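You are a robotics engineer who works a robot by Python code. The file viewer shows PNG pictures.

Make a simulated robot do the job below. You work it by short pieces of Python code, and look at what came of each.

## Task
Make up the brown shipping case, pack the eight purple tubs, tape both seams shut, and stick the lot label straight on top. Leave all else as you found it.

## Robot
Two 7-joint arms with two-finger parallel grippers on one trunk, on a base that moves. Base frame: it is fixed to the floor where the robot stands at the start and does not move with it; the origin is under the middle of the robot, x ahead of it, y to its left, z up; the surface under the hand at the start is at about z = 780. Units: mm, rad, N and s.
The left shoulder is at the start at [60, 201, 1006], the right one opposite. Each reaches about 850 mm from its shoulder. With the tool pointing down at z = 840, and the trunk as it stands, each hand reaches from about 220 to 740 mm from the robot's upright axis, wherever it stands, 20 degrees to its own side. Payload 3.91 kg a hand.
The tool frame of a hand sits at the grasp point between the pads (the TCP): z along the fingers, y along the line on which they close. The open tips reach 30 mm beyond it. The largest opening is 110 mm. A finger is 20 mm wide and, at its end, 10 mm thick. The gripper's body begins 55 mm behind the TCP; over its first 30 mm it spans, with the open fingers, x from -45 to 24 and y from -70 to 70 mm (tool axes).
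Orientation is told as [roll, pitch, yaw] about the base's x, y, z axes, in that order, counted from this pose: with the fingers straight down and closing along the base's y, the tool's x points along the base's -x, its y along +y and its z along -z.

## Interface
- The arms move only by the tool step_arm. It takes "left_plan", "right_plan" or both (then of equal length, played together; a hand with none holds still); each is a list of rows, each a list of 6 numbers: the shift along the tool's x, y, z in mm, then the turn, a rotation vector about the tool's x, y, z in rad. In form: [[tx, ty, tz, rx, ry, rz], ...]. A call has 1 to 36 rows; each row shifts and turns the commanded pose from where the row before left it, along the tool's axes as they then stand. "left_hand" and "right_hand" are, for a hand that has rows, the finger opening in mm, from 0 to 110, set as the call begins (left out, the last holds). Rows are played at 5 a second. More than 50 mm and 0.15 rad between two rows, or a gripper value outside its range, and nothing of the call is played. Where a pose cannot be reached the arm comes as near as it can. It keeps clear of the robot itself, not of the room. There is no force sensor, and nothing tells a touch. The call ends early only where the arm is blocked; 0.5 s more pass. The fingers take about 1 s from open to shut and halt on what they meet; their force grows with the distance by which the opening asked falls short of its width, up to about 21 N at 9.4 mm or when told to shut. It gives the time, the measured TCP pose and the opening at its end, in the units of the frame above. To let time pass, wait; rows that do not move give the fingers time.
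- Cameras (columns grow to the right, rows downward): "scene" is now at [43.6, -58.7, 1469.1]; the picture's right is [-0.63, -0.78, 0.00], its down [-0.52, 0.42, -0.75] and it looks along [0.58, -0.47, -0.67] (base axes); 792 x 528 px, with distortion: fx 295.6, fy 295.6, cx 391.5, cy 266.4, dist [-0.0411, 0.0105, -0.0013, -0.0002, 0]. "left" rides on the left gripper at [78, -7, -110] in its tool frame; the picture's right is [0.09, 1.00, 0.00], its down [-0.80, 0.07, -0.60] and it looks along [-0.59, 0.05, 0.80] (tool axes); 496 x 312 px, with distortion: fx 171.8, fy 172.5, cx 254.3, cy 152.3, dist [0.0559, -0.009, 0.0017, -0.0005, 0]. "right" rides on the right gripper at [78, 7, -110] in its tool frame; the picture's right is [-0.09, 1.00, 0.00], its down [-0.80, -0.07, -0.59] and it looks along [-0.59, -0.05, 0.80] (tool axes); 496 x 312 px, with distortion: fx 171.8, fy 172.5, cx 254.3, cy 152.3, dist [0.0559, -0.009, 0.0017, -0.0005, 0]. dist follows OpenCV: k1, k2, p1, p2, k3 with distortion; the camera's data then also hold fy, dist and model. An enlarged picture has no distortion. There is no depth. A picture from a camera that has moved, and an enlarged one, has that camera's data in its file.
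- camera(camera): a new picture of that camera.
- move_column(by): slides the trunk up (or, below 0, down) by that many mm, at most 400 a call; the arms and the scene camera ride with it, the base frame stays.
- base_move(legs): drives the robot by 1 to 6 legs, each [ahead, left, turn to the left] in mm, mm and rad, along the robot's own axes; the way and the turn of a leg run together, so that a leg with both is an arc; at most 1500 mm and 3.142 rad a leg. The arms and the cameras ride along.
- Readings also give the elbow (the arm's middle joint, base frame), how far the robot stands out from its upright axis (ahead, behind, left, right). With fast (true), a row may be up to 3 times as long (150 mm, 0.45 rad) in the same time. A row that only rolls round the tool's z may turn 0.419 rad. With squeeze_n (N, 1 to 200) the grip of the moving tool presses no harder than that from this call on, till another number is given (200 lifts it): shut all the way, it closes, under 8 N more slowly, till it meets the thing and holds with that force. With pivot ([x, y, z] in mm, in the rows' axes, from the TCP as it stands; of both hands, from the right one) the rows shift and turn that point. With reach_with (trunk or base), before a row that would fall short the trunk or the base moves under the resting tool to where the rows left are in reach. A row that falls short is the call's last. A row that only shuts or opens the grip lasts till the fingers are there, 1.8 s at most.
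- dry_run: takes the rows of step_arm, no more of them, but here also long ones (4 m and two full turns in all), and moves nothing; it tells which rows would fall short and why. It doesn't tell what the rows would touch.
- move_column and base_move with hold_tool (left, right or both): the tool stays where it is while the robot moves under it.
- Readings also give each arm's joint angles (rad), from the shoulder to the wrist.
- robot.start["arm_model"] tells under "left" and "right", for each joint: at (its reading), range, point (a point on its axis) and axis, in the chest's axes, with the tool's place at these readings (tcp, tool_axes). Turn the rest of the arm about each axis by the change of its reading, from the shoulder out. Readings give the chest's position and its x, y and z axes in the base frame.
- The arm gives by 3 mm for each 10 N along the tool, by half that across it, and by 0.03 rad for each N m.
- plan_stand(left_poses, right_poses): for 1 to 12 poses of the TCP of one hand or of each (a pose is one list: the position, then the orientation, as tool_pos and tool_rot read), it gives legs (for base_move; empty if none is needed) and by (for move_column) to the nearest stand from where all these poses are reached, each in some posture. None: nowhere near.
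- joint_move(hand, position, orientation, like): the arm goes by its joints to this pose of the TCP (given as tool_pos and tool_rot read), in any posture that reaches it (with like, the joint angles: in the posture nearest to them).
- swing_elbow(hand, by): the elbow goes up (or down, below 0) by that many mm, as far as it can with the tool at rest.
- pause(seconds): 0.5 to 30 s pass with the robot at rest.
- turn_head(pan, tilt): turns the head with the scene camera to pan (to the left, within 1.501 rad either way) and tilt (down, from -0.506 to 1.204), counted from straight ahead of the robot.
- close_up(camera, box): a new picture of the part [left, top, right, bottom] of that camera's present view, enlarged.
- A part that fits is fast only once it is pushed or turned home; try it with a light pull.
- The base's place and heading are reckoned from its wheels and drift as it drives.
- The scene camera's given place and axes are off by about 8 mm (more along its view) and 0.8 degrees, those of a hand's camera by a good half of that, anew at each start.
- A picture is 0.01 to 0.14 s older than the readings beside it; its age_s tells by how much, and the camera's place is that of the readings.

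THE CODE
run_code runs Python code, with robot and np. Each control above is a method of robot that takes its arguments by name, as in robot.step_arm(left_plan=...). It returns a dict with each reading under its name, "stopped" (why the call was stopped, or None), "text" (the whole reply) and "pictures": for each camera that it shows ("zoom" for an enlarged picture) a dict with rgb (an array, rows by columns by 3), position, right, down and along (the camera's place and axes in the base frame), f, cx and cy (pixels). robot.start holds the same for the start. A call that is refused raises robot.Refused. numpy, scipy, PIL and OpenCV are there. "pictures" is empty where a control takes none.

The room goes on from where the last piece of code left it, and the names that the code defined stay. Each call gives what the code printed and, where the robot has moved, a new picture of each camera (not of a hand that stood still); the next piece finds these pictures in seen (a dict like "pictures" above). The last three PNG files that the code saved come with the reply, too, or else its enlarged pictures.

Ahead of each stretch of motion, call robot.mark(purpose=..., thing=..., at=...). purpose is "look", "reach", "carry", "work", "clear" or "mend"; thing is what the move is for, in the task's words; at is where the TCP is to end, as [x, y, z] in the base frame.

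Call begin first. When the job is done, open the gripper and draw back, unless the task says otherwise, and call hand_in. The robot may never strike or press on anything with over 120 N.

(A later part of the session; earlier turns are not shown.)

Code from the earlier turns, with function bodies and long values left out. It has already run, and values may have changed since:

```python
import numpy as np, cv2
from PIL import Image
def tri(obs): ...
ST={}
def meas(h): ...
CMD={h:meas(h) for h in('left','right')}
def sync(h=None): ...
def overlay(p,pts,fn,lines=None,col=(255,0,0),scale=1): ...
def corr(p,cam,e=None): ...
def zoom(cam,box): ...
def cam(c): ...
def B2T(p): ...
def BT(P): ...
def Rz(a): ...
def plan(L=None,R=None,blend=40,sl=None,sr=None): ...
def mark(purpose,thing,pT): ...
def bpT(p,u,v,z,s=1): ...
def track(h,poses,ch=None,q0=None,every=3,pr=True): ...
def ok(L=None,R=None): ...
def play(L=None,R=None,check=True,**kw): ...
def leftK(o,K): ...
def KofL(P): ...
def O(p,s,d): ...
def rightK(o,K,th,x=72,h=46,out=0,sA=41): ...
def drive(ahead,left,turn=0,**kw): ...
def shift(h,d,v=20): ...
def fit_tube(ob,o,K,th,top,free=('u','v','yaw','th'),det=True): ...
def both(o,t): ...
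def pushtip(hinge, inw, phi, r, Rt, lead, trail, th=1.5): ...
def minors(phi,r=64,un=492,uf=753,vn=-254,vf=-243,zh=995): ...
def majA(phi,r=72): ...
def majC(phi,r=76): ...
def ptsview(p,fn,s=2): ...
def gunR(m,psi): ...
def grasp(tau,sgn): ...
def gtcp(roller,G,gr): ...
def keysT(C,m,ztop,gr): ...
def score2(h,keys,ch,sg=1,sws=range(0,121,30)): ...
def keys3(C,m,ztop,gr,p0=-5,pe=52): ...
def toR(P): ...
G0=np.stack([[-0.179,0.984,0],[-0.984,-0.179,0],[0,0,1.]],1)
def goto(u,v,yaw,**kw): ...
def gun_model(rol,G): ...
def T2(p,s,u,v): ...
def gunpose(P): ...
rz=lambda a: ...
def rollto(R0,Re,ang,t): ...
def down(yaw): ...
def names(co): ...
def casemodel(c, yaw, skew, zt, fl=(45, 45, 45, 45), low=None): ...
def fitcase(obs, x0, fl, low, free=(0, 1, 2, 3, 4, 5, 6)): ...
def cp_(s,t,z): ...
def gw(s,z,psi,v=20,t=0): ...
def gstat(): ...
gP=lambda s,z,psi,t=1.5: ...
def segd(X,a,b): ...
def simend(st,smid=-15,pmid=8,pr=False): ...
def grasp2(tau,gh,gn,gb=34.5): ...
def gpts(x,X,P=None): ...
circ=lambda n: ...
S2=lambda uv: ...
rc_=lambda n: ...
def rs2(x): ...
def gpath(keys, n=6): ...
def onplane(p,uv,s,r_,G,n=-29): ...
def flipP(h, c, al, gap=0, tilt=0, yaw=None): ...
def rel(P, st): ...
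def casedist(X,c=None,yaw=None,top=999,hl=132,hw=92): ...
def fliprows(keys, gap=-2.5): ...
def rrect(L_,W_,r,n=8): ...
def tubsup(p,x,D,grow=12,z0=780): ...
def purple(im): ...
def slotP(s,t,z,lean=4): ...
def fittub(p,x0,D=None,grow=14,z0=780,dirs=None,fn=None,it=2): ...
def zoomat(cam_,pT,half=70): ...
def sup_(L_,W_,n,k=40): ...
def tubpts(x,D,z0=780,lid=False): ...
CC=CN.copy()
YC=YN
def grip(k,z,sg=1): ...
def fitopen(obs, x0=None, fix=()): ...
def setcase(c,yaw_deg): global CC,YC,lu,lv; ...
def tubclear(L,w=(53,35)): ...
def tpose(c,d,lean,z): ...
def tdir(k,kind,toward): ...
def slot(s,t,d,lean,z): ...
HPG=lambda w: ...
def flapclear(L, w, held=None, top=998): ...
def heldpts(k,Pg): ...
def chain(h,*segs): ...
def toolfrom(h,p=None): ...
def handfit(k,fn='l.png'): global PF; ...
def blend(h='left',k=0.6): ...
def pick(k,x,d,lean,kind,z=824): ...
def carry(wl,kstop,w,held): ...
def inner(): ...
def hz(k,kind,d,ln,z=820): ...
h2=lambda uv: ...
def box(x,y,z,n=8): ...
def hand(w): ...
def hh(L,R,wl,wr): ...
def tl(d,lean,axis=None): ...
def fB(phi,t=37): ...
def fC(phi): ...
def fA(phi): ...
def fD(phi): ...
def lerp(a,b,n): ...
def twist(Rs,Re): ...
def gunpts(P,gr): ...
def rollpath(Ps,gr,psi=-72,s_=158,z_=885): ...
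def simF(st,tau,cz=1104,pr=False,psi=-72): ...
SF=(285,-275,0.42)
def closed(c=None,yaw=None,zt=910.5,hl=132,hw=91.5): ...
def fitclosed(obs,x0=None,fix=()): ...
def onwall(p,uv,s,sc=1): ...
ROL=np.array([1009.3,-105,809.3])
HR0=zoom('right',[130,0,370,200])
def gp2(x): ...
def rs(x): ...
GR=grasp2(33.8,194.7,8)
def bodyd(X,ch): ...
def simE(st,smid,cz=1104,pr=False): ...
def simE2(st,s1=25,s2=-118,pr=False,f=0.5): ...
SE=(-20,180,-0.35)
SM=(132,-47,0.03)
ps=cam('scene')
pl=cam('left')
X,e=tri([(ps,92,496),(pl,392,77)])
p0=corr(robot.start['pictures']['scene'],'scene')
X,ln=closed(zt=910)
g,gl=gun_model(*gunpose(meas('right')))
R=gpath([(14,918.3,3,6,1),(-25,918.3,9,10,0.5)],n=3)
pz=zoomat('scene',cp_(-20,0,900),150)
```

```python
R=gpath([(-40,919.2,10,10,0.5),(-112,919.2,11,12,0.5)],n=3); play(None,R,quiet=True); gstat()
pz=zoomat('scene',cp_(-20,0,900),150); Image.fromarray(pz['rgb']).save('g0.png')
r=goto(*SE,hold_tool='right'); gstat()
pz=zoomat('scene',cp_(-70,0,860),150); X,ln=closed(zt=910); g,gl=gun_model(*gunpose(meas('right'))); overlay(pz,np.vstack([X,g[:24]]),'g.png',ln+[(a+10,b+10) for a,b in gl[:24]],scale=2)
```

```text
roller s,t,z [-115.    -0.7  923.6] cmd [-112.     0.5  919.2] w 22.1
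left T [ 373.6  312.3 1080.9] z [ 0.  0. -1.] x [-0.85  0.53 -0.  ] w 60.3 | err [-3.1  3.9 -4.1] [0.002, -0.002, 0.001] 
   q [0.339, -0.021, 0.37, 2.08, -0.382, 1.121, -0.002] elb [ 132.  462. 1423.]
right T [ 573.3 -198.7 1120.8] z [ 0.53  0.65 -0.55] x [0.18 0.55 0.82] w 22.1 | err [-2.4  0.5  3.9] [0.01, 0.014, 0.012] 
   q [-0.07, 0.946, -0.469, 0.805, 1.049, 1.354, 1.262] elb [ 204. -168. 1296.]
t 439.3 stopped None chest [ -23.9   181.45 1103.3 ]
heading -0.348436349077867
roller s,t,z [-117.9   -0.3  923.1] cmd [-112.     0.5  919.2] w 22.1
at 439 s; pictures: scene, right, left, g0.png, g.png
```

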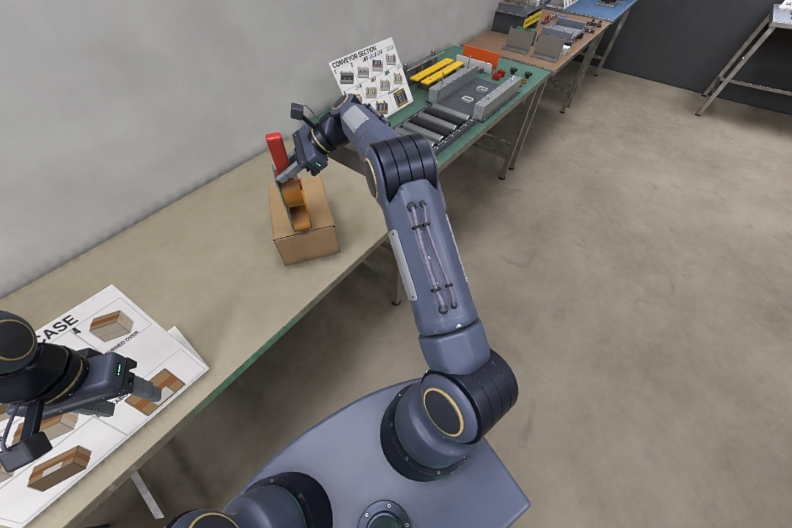

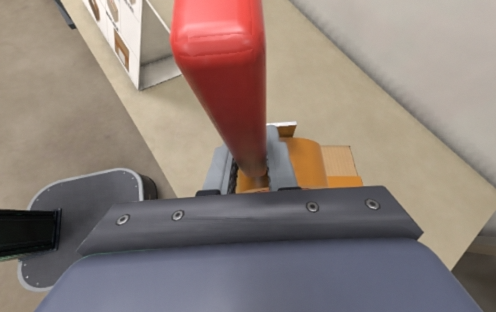

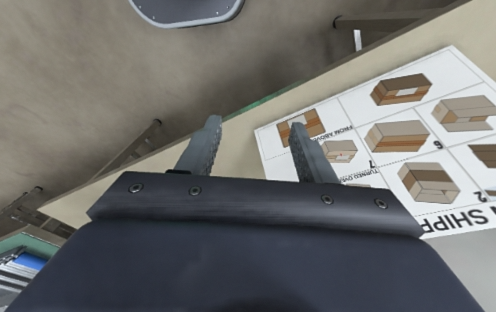

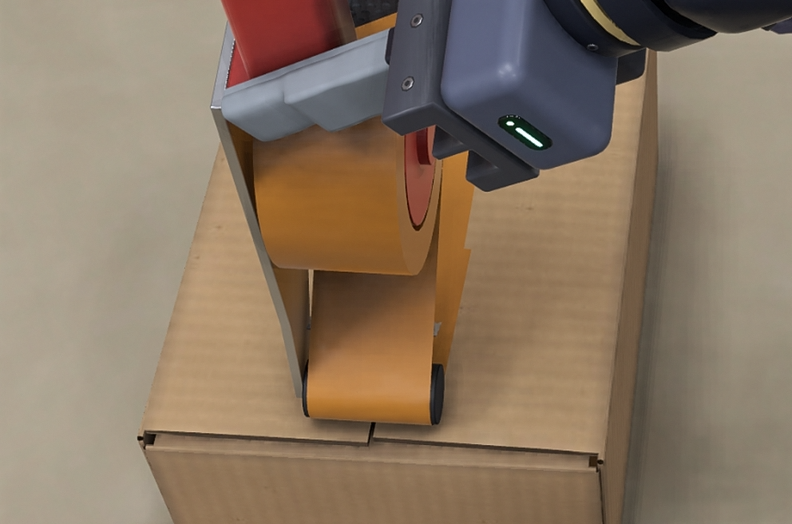

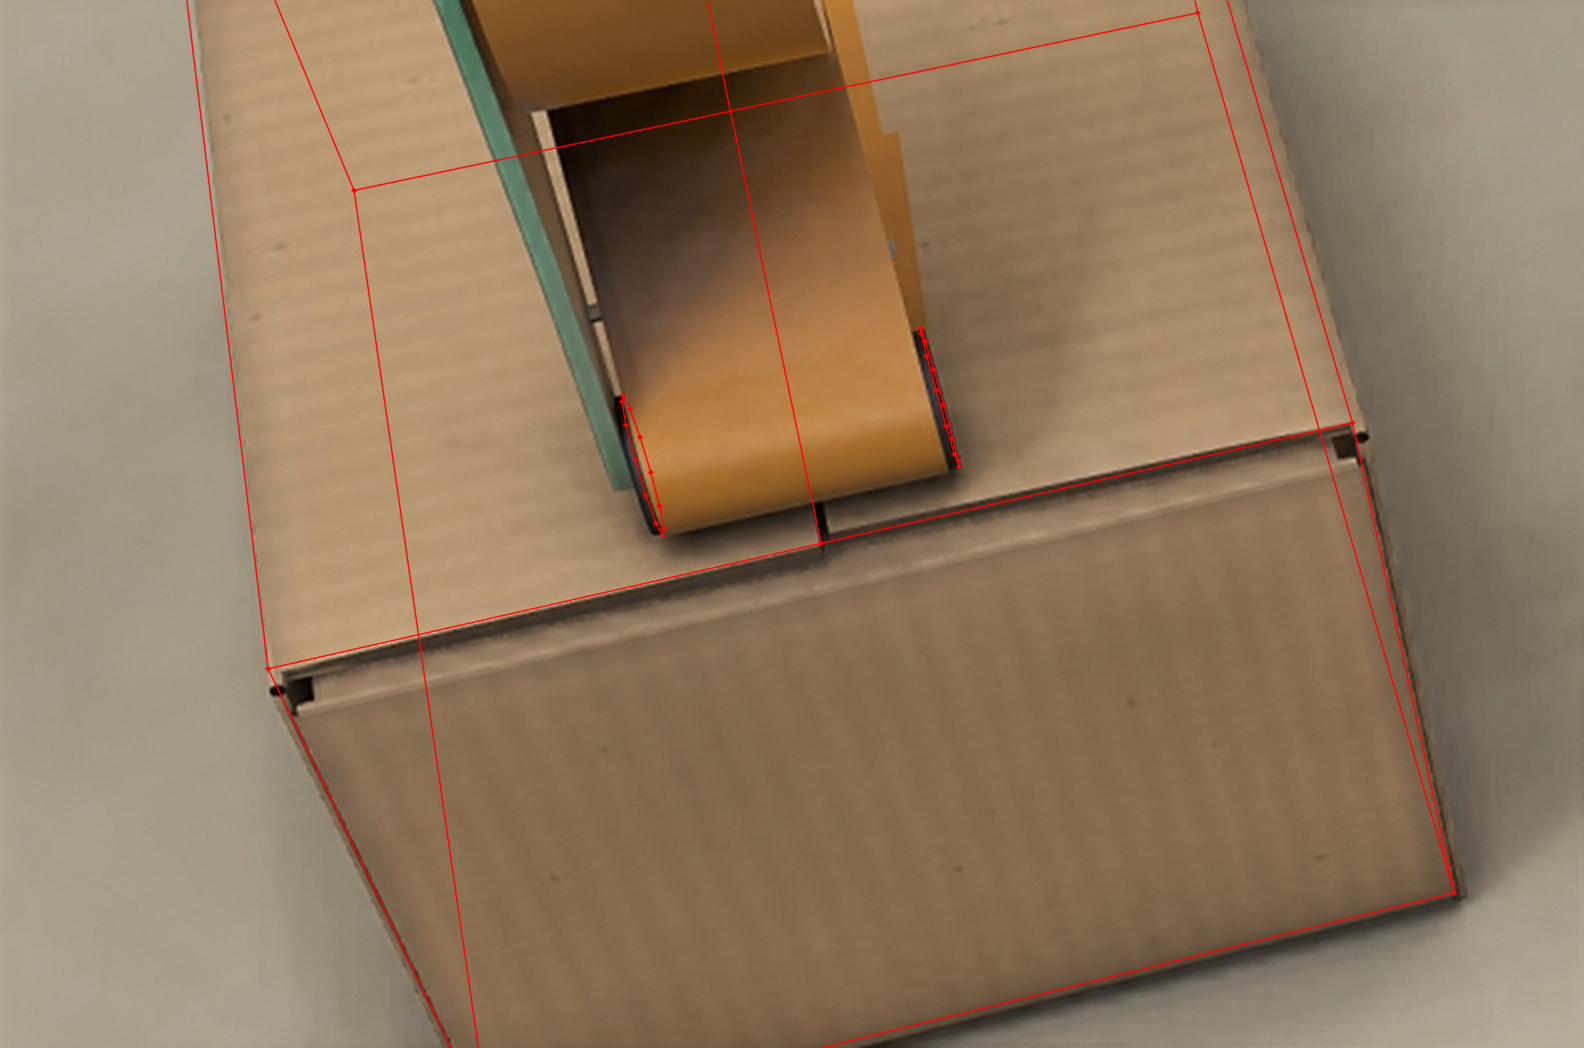

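```python
print(((bpT(pz,893,132,911,2)-np.r_[CC,0])@Rz(YC)).round(1))
sync('right'); gstat(); r_,G=gunpose(CMD['right']); zc=r_[2]-3.5
R=gpath([(-114,zc,12,3,0),(-52,zc,22,12,0)],n=3); o=track('right',R,every=3); ok(None,R)
mark('mend','tape on the top seam',BT(R[-1])[0]); play(None,R); gstat()
pz=zoomat('scene',cp_(-70,0,880),120); Image.fromarray(pz['rgb']).save('g.png')
```

```text
[-35.8 -27.3 911. ]
roller s,t,z [-117.9   -0.3  923.1] cmd [-117.9   -0.3  923.1] w 22.1
0 [-0.07  0.95 -0.47  0.8   1.05  1.35  1.26] elb [ 203. -168. 1295.] wr [ 463. -330. 1232.] 
3 [-0.08  0.93 -0.47  0.85  1.06  1.31  1.21] elb [ 200. -166. 1301.] wr [ 458. -326. 1229.] 
6 [-0.06  0.95 -0.45  0.83  1.08  1.26  1.12] elb [ 203. -169. 1295.] wr [ 461. -328. 1224.] 
8 [-0.05  0.97 -0.44  0.81  1.09  1.22  1.06] elb [ 206. -171. 1289.] wr [ 465. -331. 1219.] 
right T [ 593.  -210.5 1115.2] z [ 0.63  0.58 -0.51] x [0.04 0.64 0.77] w 22.1 | err [-1.   1.5  2.2] [-0.001, -0.004, -0.002] 
   q [-0.056, 0.948, -0.436, 0.834, 1.086, 1.206, 1.051] elb [ 200. -169. 1295.]
t 441.6 stopped None chest [ -23.85  182.4  1104.3 ]
roller s,t,z [-52.9   0.9 921.9] cmd [-52.    0.  919.6] w 22.1
at 442 s; pictures: scene, right, g.png
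```

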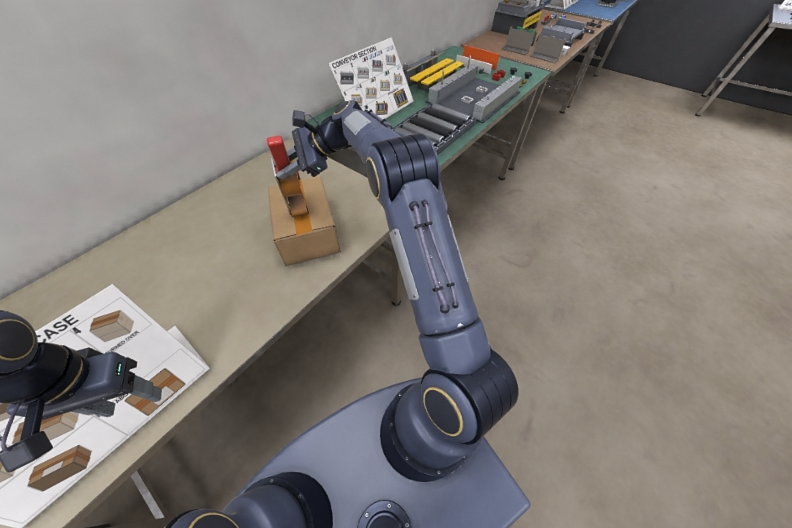

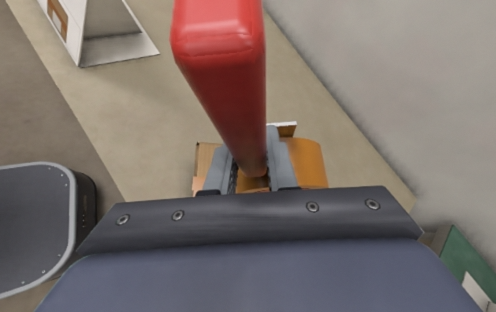

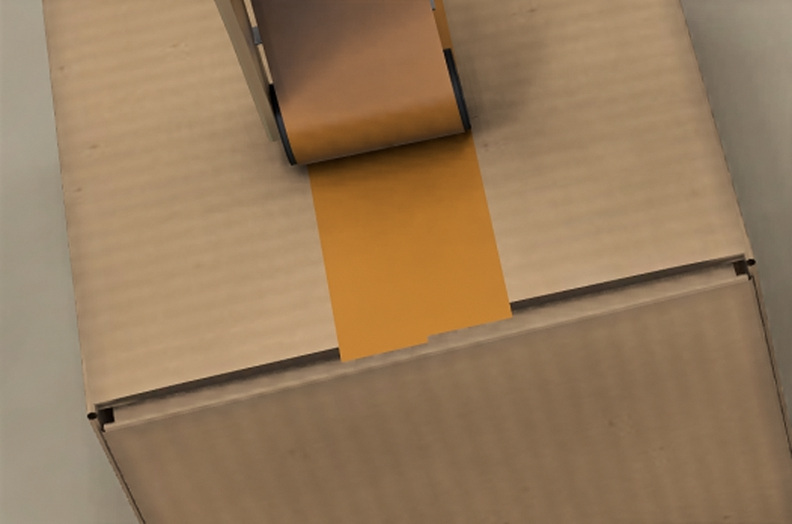

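```python
R=gpath([(-46,zc,23,6,0),(-118,921,25,22,0),(-140,922.5,38,34,0),(-153,917,56,36,0),(-152,902,73,34,0),(-140,901,76,8,0),(-140,897,77,3,0),(-140,858,78,8,0)],n=3); print(len(R)); o=track('right',R,every=4); ok(None,R)
mark('work','tape on the top seam',BT(R[-1])[0]); play(None,R); gstat()
pz=zoomat('scene',cp_(-110,0,870),130); Image.fromarray(pz['rgb']).save('g.png')
```

```text
22
0 [-0.05  0.95 -0.43  0.84  1.09  1.2   1.02] elb [ 203. -171. 1293.] wr [ 461. -329. 1217.] 
4 [-0.15  0.66 -0.4   1.43  1.16  0.97  0.67] elb [ 134. -155. 1366.] wr [ 376. -272. 1209.] 
8 [-0.03  0.51 -0.21  2.02  1.8   0.79 -0.52] elb [  84. -172. 1384.] wr [ 262. -197. 1129.] 
12 [ 0.06  0.78 -0.22  2.19  2.16  1.2  -1.35] elb [ 154. -196. 1325.] wr [ 214. -166. 1020.] 
16 [ 0.08  0.86 -0.22  2.15  2.16  1.27 -1.43] elb [ 171. -202. 1304.] wr [ 216. -167.  997.] 
20 [ 0.11  0.97 -0.22  2.11  2.17  1.33 -1.49] elb [ 192. -210. 1272.] wr [ 215. -166.  964.] 
21 [ 0.12  1.   -0.22  2.1   2.17  1.34 -1.51] elb [ 196. -211. 1264.] wr [ 215. -166.  956.] 
right T [398.9 -82.4 931.4] z [ 0.9   0.4  -0.13] x [-0.38  0.91  0.19] w 22.9 | err [-2.9  2.8 -0.8] [0.011, 0.024, 0.009] 
   q [0.08, 0.995, -0.258, 2.114, 2.173, 1.351, -1.475] elb [ 199. -204. 1271.]
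t 446.4 stopped None chest [ -24.1   182.54 1104.1 ]
roller s,t,z [-146.     2.1  852.4] cmd [-140.    0.  858.] w 22.9
at 446 s; pictures: scene, right, g.png
```

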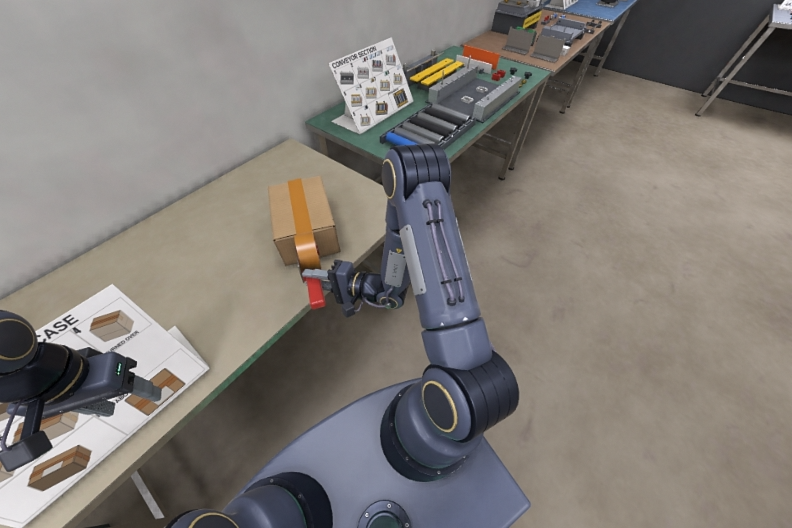

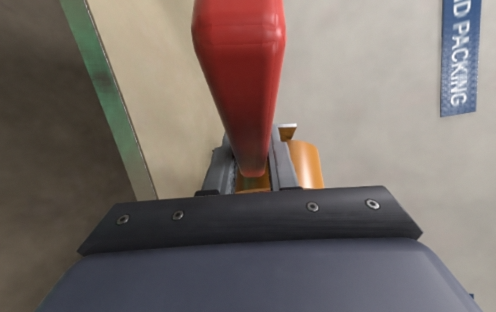

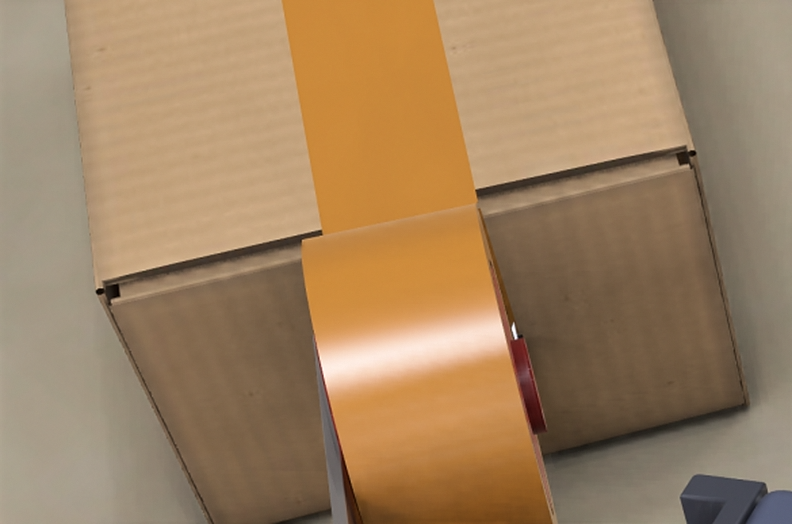

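```python
R=gpath([(-140.5,806,80,8,-1)],n=3); mark('mend','tape tail of the bottom seam',BT(R[-1])[0]); play(None,R); gstat()
pz=zoomat('scene',cp_(-110,0,850),130); g,gl=gun_model(*gunpose(meas('right'))); overlay(pz,g[24:],'g.png',None,scale=1)
```

```text
right T [396.6 -81.  873.1] z [ 0.91  0.4  -0.11] x [-0.38  0.91  0.16] w 22.9 | err [-2.1  3.4 -0.7] [0.01, 0.017, 0.003] 
   q [0.148, 1.199, -0.248, 2.009, 2.175, 1.449, -1.587] elb [ 226. -211. 1204.]
t 448.4 stopped None chest [ -23.97  182.47 1104.1 ]
roller s,t,z [-145.6    1.1  801.6] cmd [-140.5   -1.   806. ] w 22.9
at 448 s; pictures: scene, right, g.png
```

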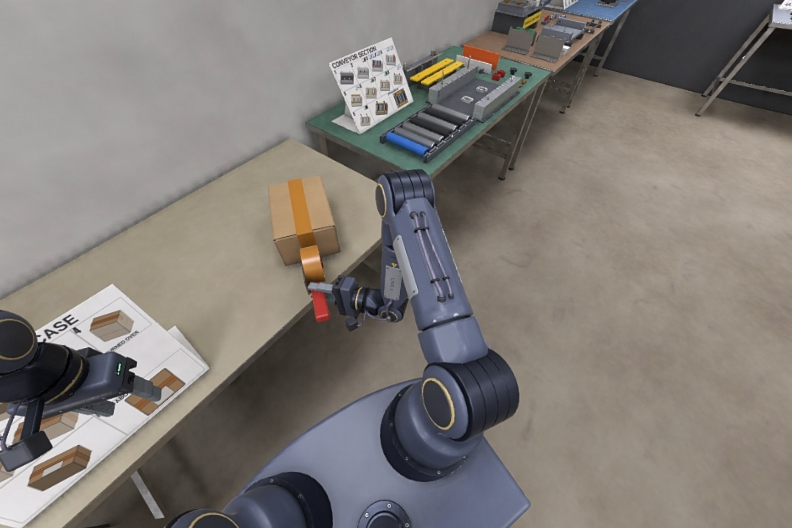

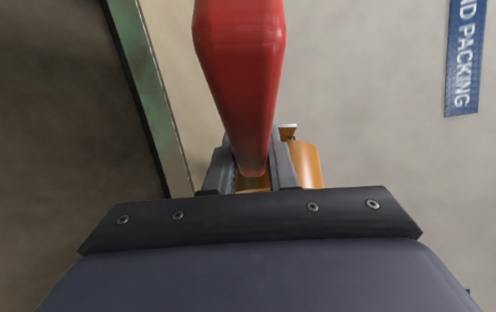

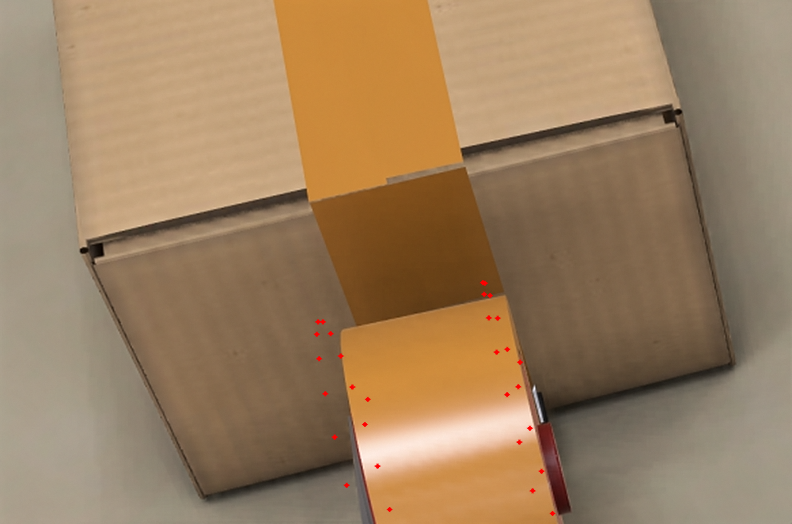

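```python
pz=zoom('scene',[275,230,375,330]); g,gl=gun_model(*gunpose(meas('right'))); overlay(pz,g,'g.png',gl,scale=2); Image.fromarray(pz['rgb']).resize((1584,1048),Image.BICUBIC).save('g0.png')
pr=zoom('right',[130,0,370,200]); Image.fromarray(np.hstack([HR0['rgb'],pr['rgb']])).save('r.png')
```

```text
at 448 s; pictures: g.png, g0.png, r.png
```

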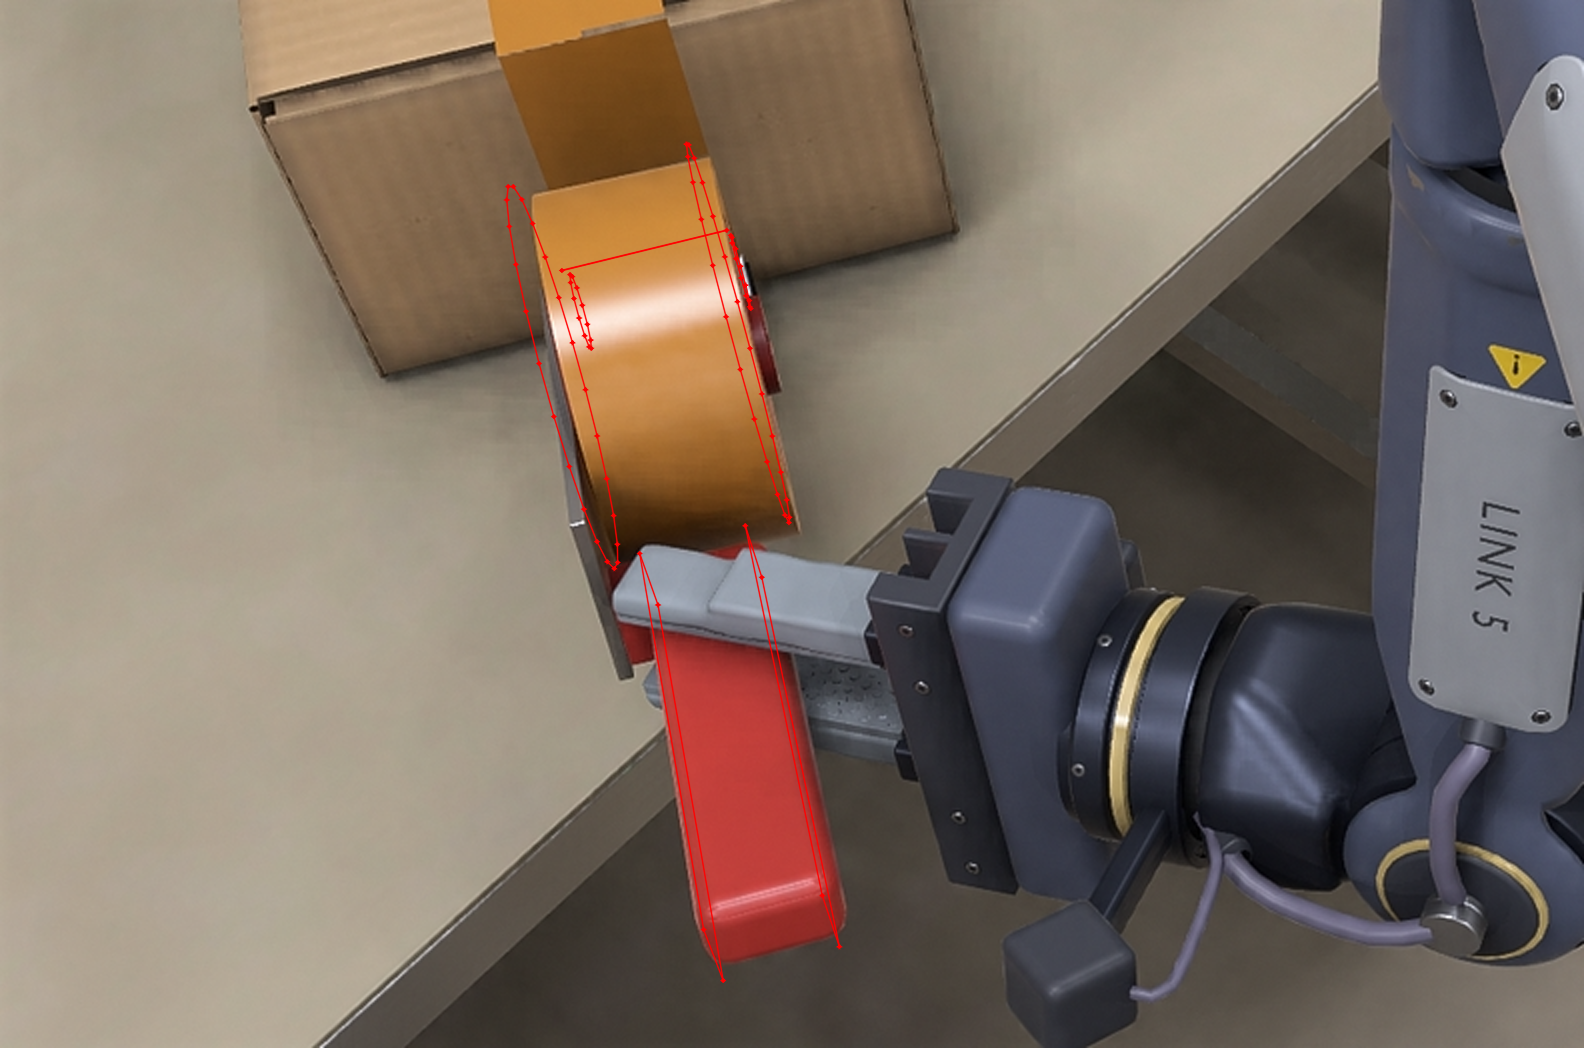

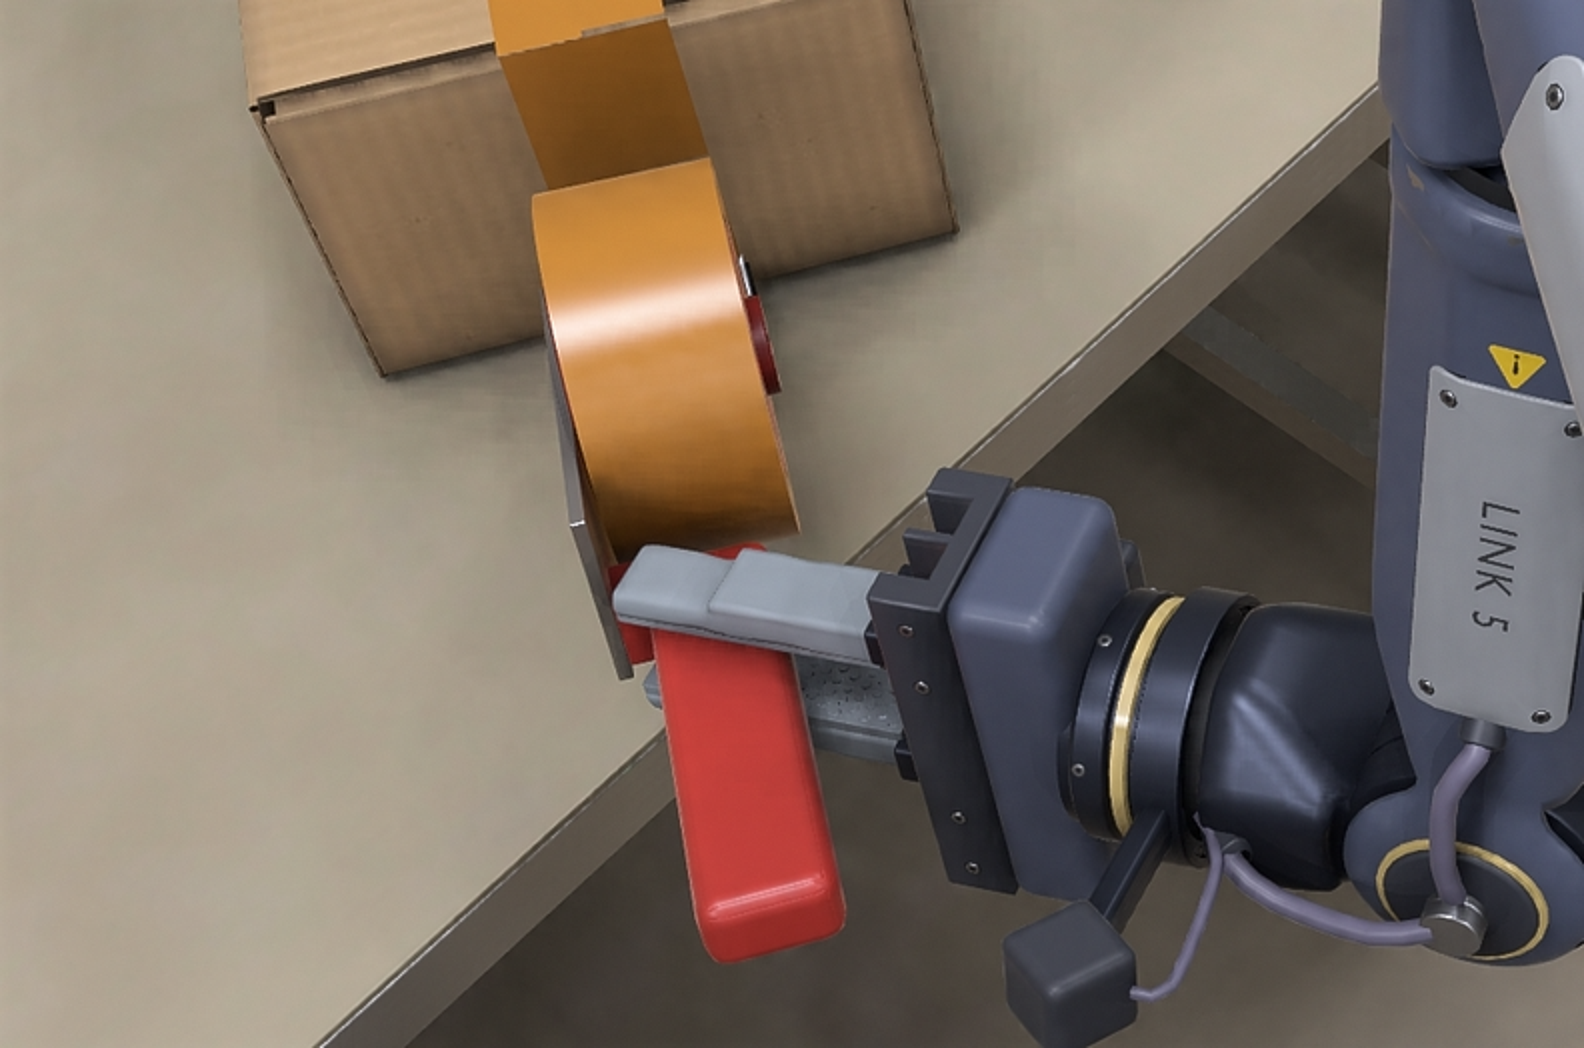

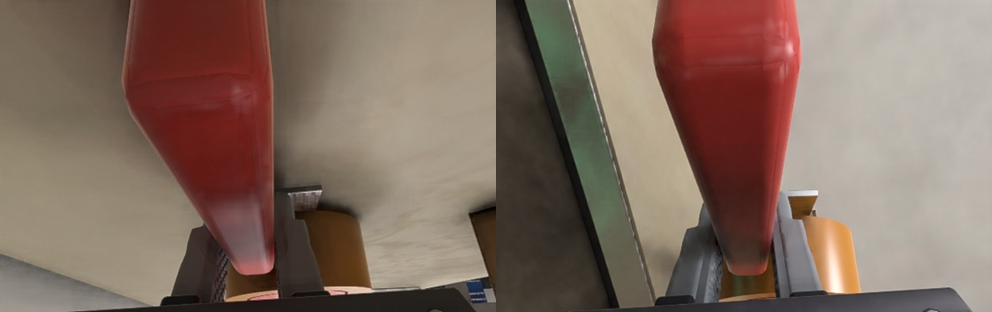

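```python
R=gpath([(-155,809,78,8,-1),(-205,812,72,16,-1)],n=3); mark('work','cutting the tape',BT(R[-1])[0]); play(None,R); gstat()
pz=zoom('scene',[270,215,370,300]); Image.fromarray(pz['rgb']).resize((1584,1048),Image.BICUBIC).save('g.png')
```

```text
right T [354.6 -54.5 904.4] z [ 0.9   0.4  -0.17] x [-0.35  0.9   0.26] w 22.9 | err [ 0.4  0.6 -0.6] [0.005, 0.001, -0.001] 
   q [0.124, 1.082, -0.239, 2.236, 2.197, 1.431, -1.583] elb [ 209. -212. 1242.]
t 450.4 stopped None chest [ -23.7   182.23 1104.1 ]
roller s,t,z [-205.4   -0.1  810.8] cmd [-205.   -1.  812.] w 22.9
at 450 s; pictures: scene, right, g.png
```

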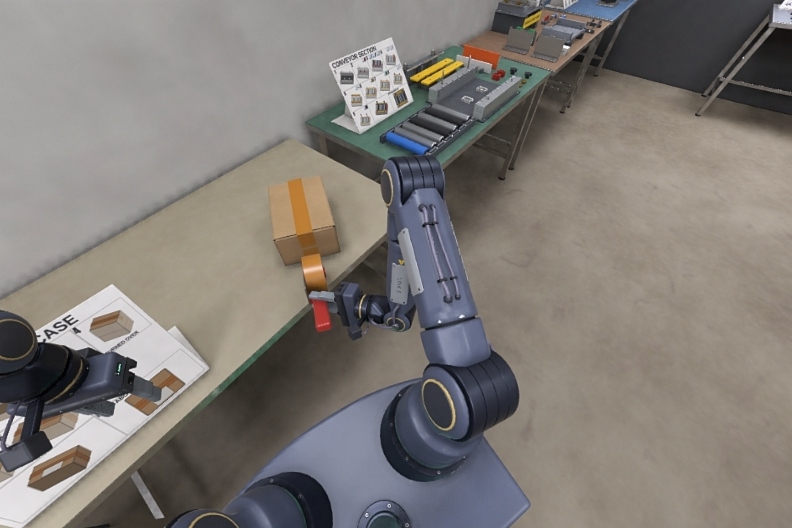

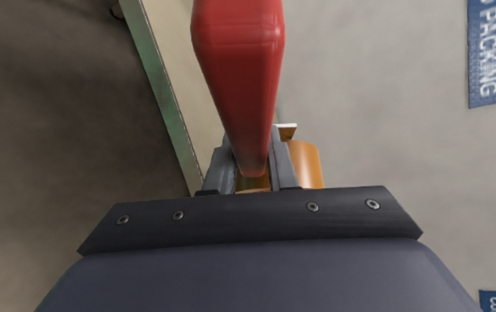

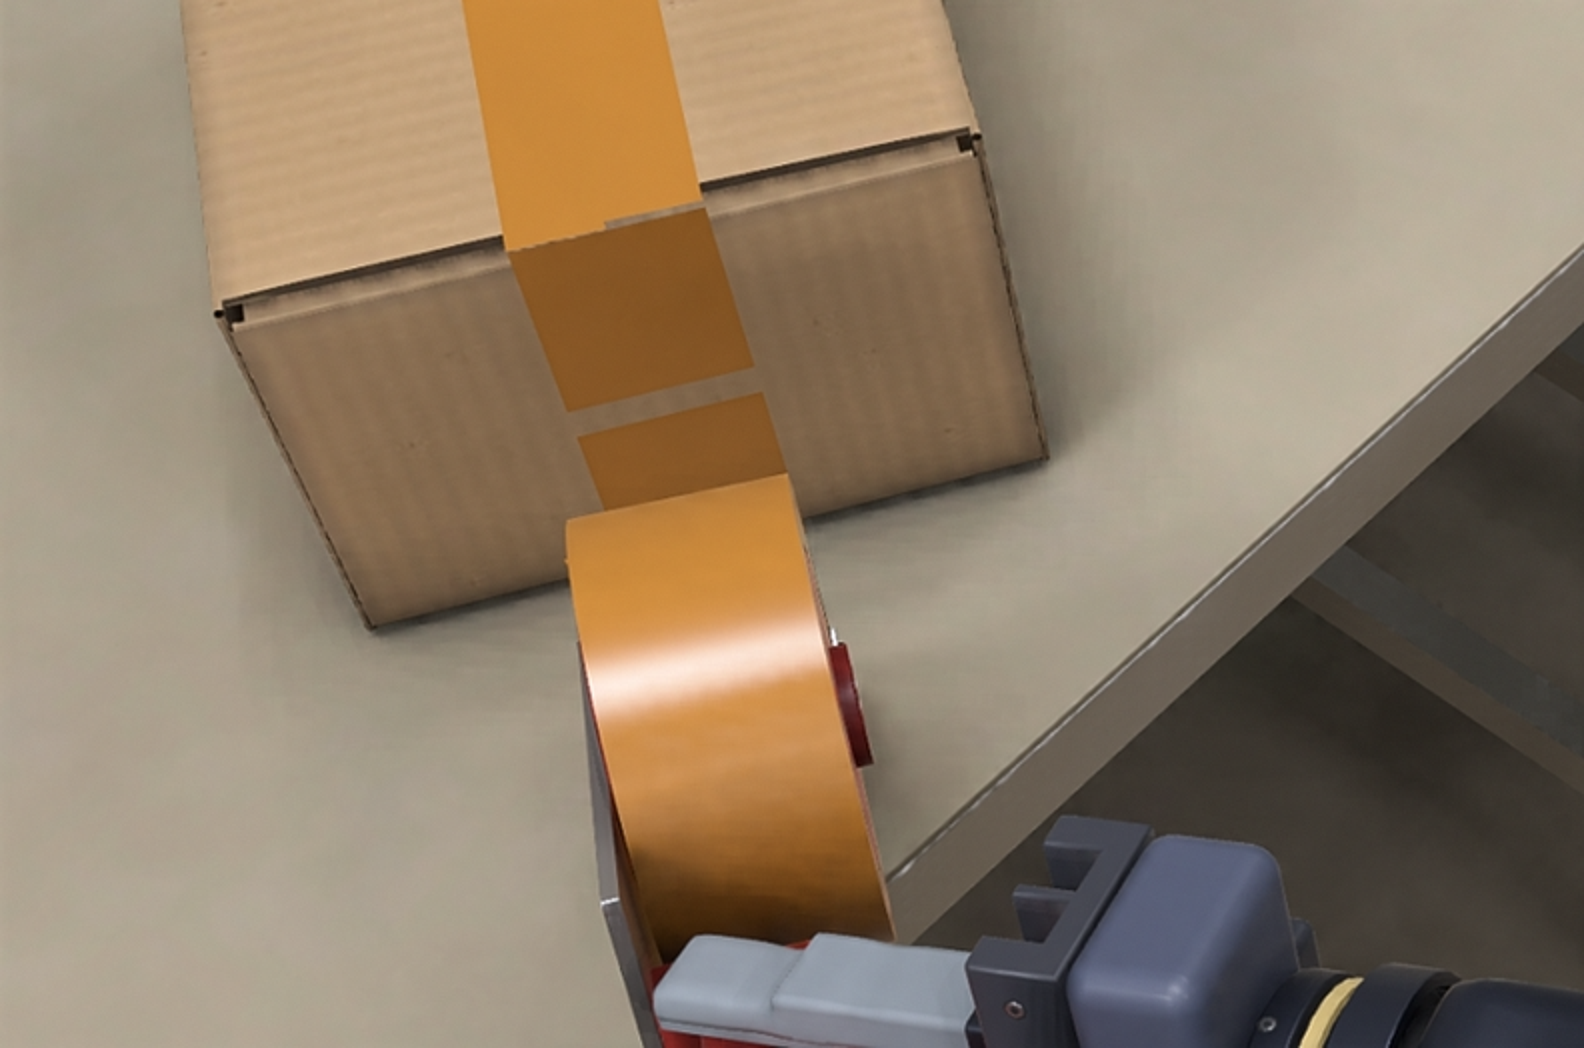

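```python
R=gpath([(-240,818,52,28,-1),(-272,826,25,30,-1)],n=3); o=track('right',R,every=3); play(None,R); gstat()
pz=zoom('scene',[270,215,370,300]); Image.fromarray(pz['rgb']).resize((1584,1048),Image.BICUBIC).save('g.png')
```

```text
0 [ 0.1   1.   -0.24  2.26  2.19  1.35 -1.48] elb [ 198. -207. 1267.] wr [ 173. -139.  963.] 
3 [ 0.04  0.75 -0.23  2.29  2.12  1.06 -1.09] elb [ 149. -192. 1334.] wr [ 189. -150. 1027.] 
6 [ 0.01  0.58 -0.2   2.19  1.83  0.8  -0.52] elb [ 104. -182. 1369.] wr [ 223. -173. 1081.] 
9 [-0.02  0.54 -0.21  2.    1.41  0.75  0.17] elb [  94. -175. 1378.] wr [ 267. -202. 1120.] 
right T [ 400.   -86.1 1016.8] z [ 0.66  0.55 -0.51] x [0.02 0.67 0.75] w 21.9 | err [-1.4  0.1 -0.2] [-0.01, -0.003, -0.008] 
   q [-0.03, 0.531, -0.216, 2.014, 1.426, 0.738, 0.15] elb [  95. -172. 1377.]
t 452.9 stopped None chest [ -23.7   182.23 1104.1 ]
roller s,t,z [-271.6   -3.3  826.1] cmd [-272.   -1.  826.] w 21.9
at 453 s; pictures: scene, right, g.png
```

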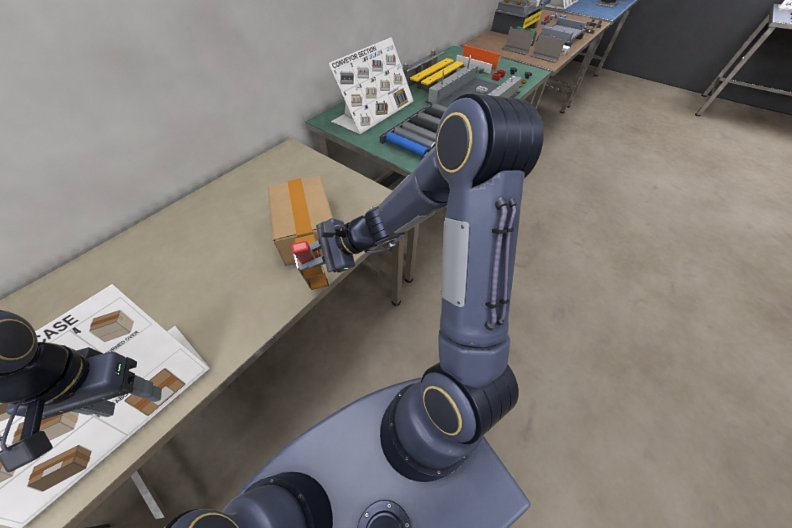

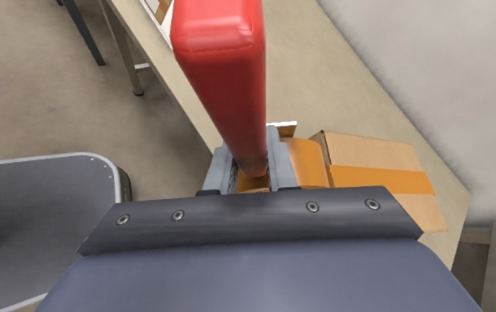

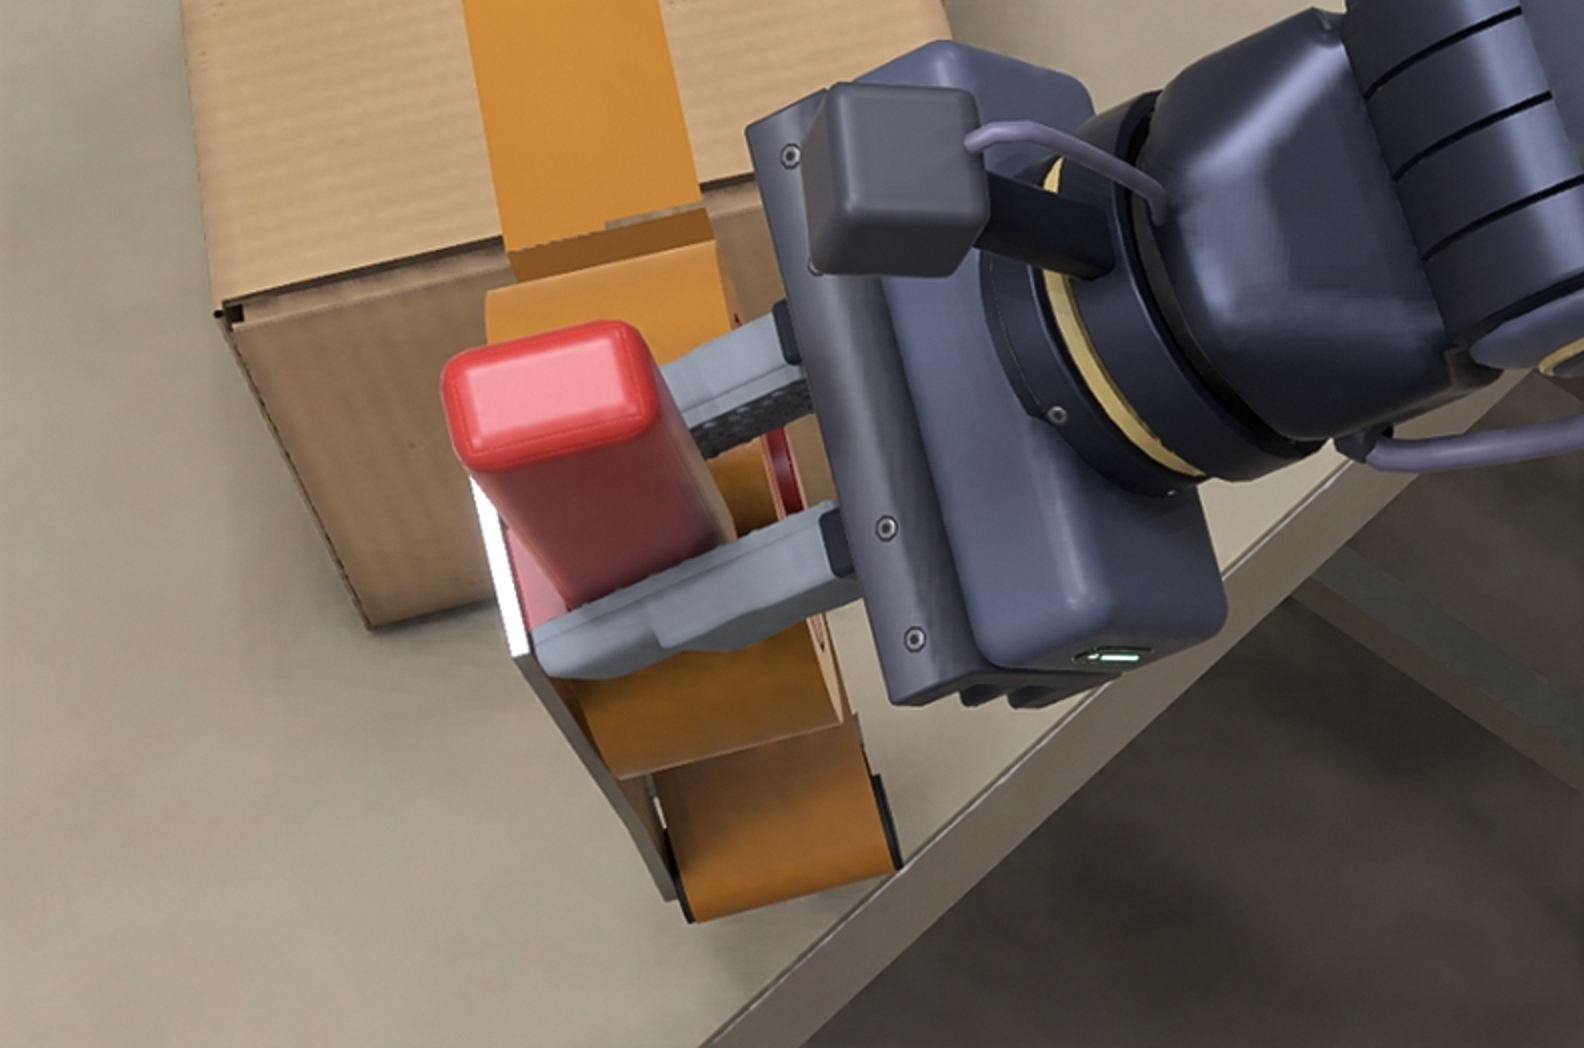

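```python
Ps=BT(CMD['right']); lay=gtcp(ROL,G0,GR); prelay=(lay[0]+[-25,-25,195],lay[1]); Pr=rel(prelay,SF); print(Pr[0])
an=twist(Ps[1],Pr[1])-2*np.pi; print(np.degrees(an)); rt=lambda t:rollto(Ps[1],Pr[1],an,t)
wr=[(np.array([372,-215,1075.]),rt(0.2),42),(np.array([372,-315,1085.]),rt(0.5),45),(np.array([410,-345,1050.]),rt(0.78),45),(*Pr,42)]
_,R=plan(R=wr,blend=40); print(len(R)); o=track('right',R,every=4); ok(None,R)
print([(int(gunpts(BT(p),GR)[:,2].min()),int(casedist(gunpts(BT(p),GR),top=913))) for p in R])
Rall=R; mark('carry','tape gun',lay[0]); play(None,Rall[:7])
pz=zoom('scene',[262,165,362,285]); Image.fromarray(pz['rgb']).resize((1584,1048),Image.BICUBIC).save('g.png')
```

```text
[ 443.11 -342.33 1012.3 ]
-161.6063158653742
21
0 [-0.    0.5  -0.26  1.95  1.26  0.81  0.17] elb [  80. -177. 1384.] wr [ 264. -232. 1137.] 
4 [ 0.12  0.44 -0.35  1.67  0.89  1.1  -0.05] elb [  56. -188. 1386.] wr [ 253. -339. 1197.] 
8 [ 0.23  0.52 -0.33  1.4   0.74  1.27 -0.48] elb [  71. -210. 1367.] wr [ 266. -403. 1218.] 
12 [ 0.29  0.64 -0.26  1.18  0.62  1.35 -0.94] elb [  95. -231. 1338.] wr [ 297. -436. 1218.] 
16 [ 0.32  0.77 -0.2   0.99  0.5   1.37 -1.39] elb [ 122. -246. 1307.] wr [ 338. -446. 1204.] 
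20 [ 0.31  0.89 -0.14  0.86  0.37  1.37 -1.82] elb [ 148. -250. 1277.] wr [ 380. -437. 1183.] 
[(831, 68), (850, 65), (871, 44), (893, 25), (910, 19), (923, 31), (937, 44), (951, 57), (966, 70), (981, 83), (991, 89), (996, 88), (1000, 89), (1003, 91), (1005, 92), (1006, 93), (1004, 91), (1000, 87), (994, 81), (987, 74), (979, 66)]
right T [ 370.8 -258.9 1080.7] z [ 0.55  0.56 -0.62] x [-0.62  0.77  0.14] w 21.9 | err [-1.2 -0.8  1.4] [0.002, 0.001, -0.001] 
   q [0.15, 0.473, -0.372, 1.546, 0.824, 1.196, -0.271] elb [  61. -196. 1378.]
t 455.2 stopped None chest [ -23.59  181.43 1104.1 ]
at 455 s; pictures: scene, right, g.png
```

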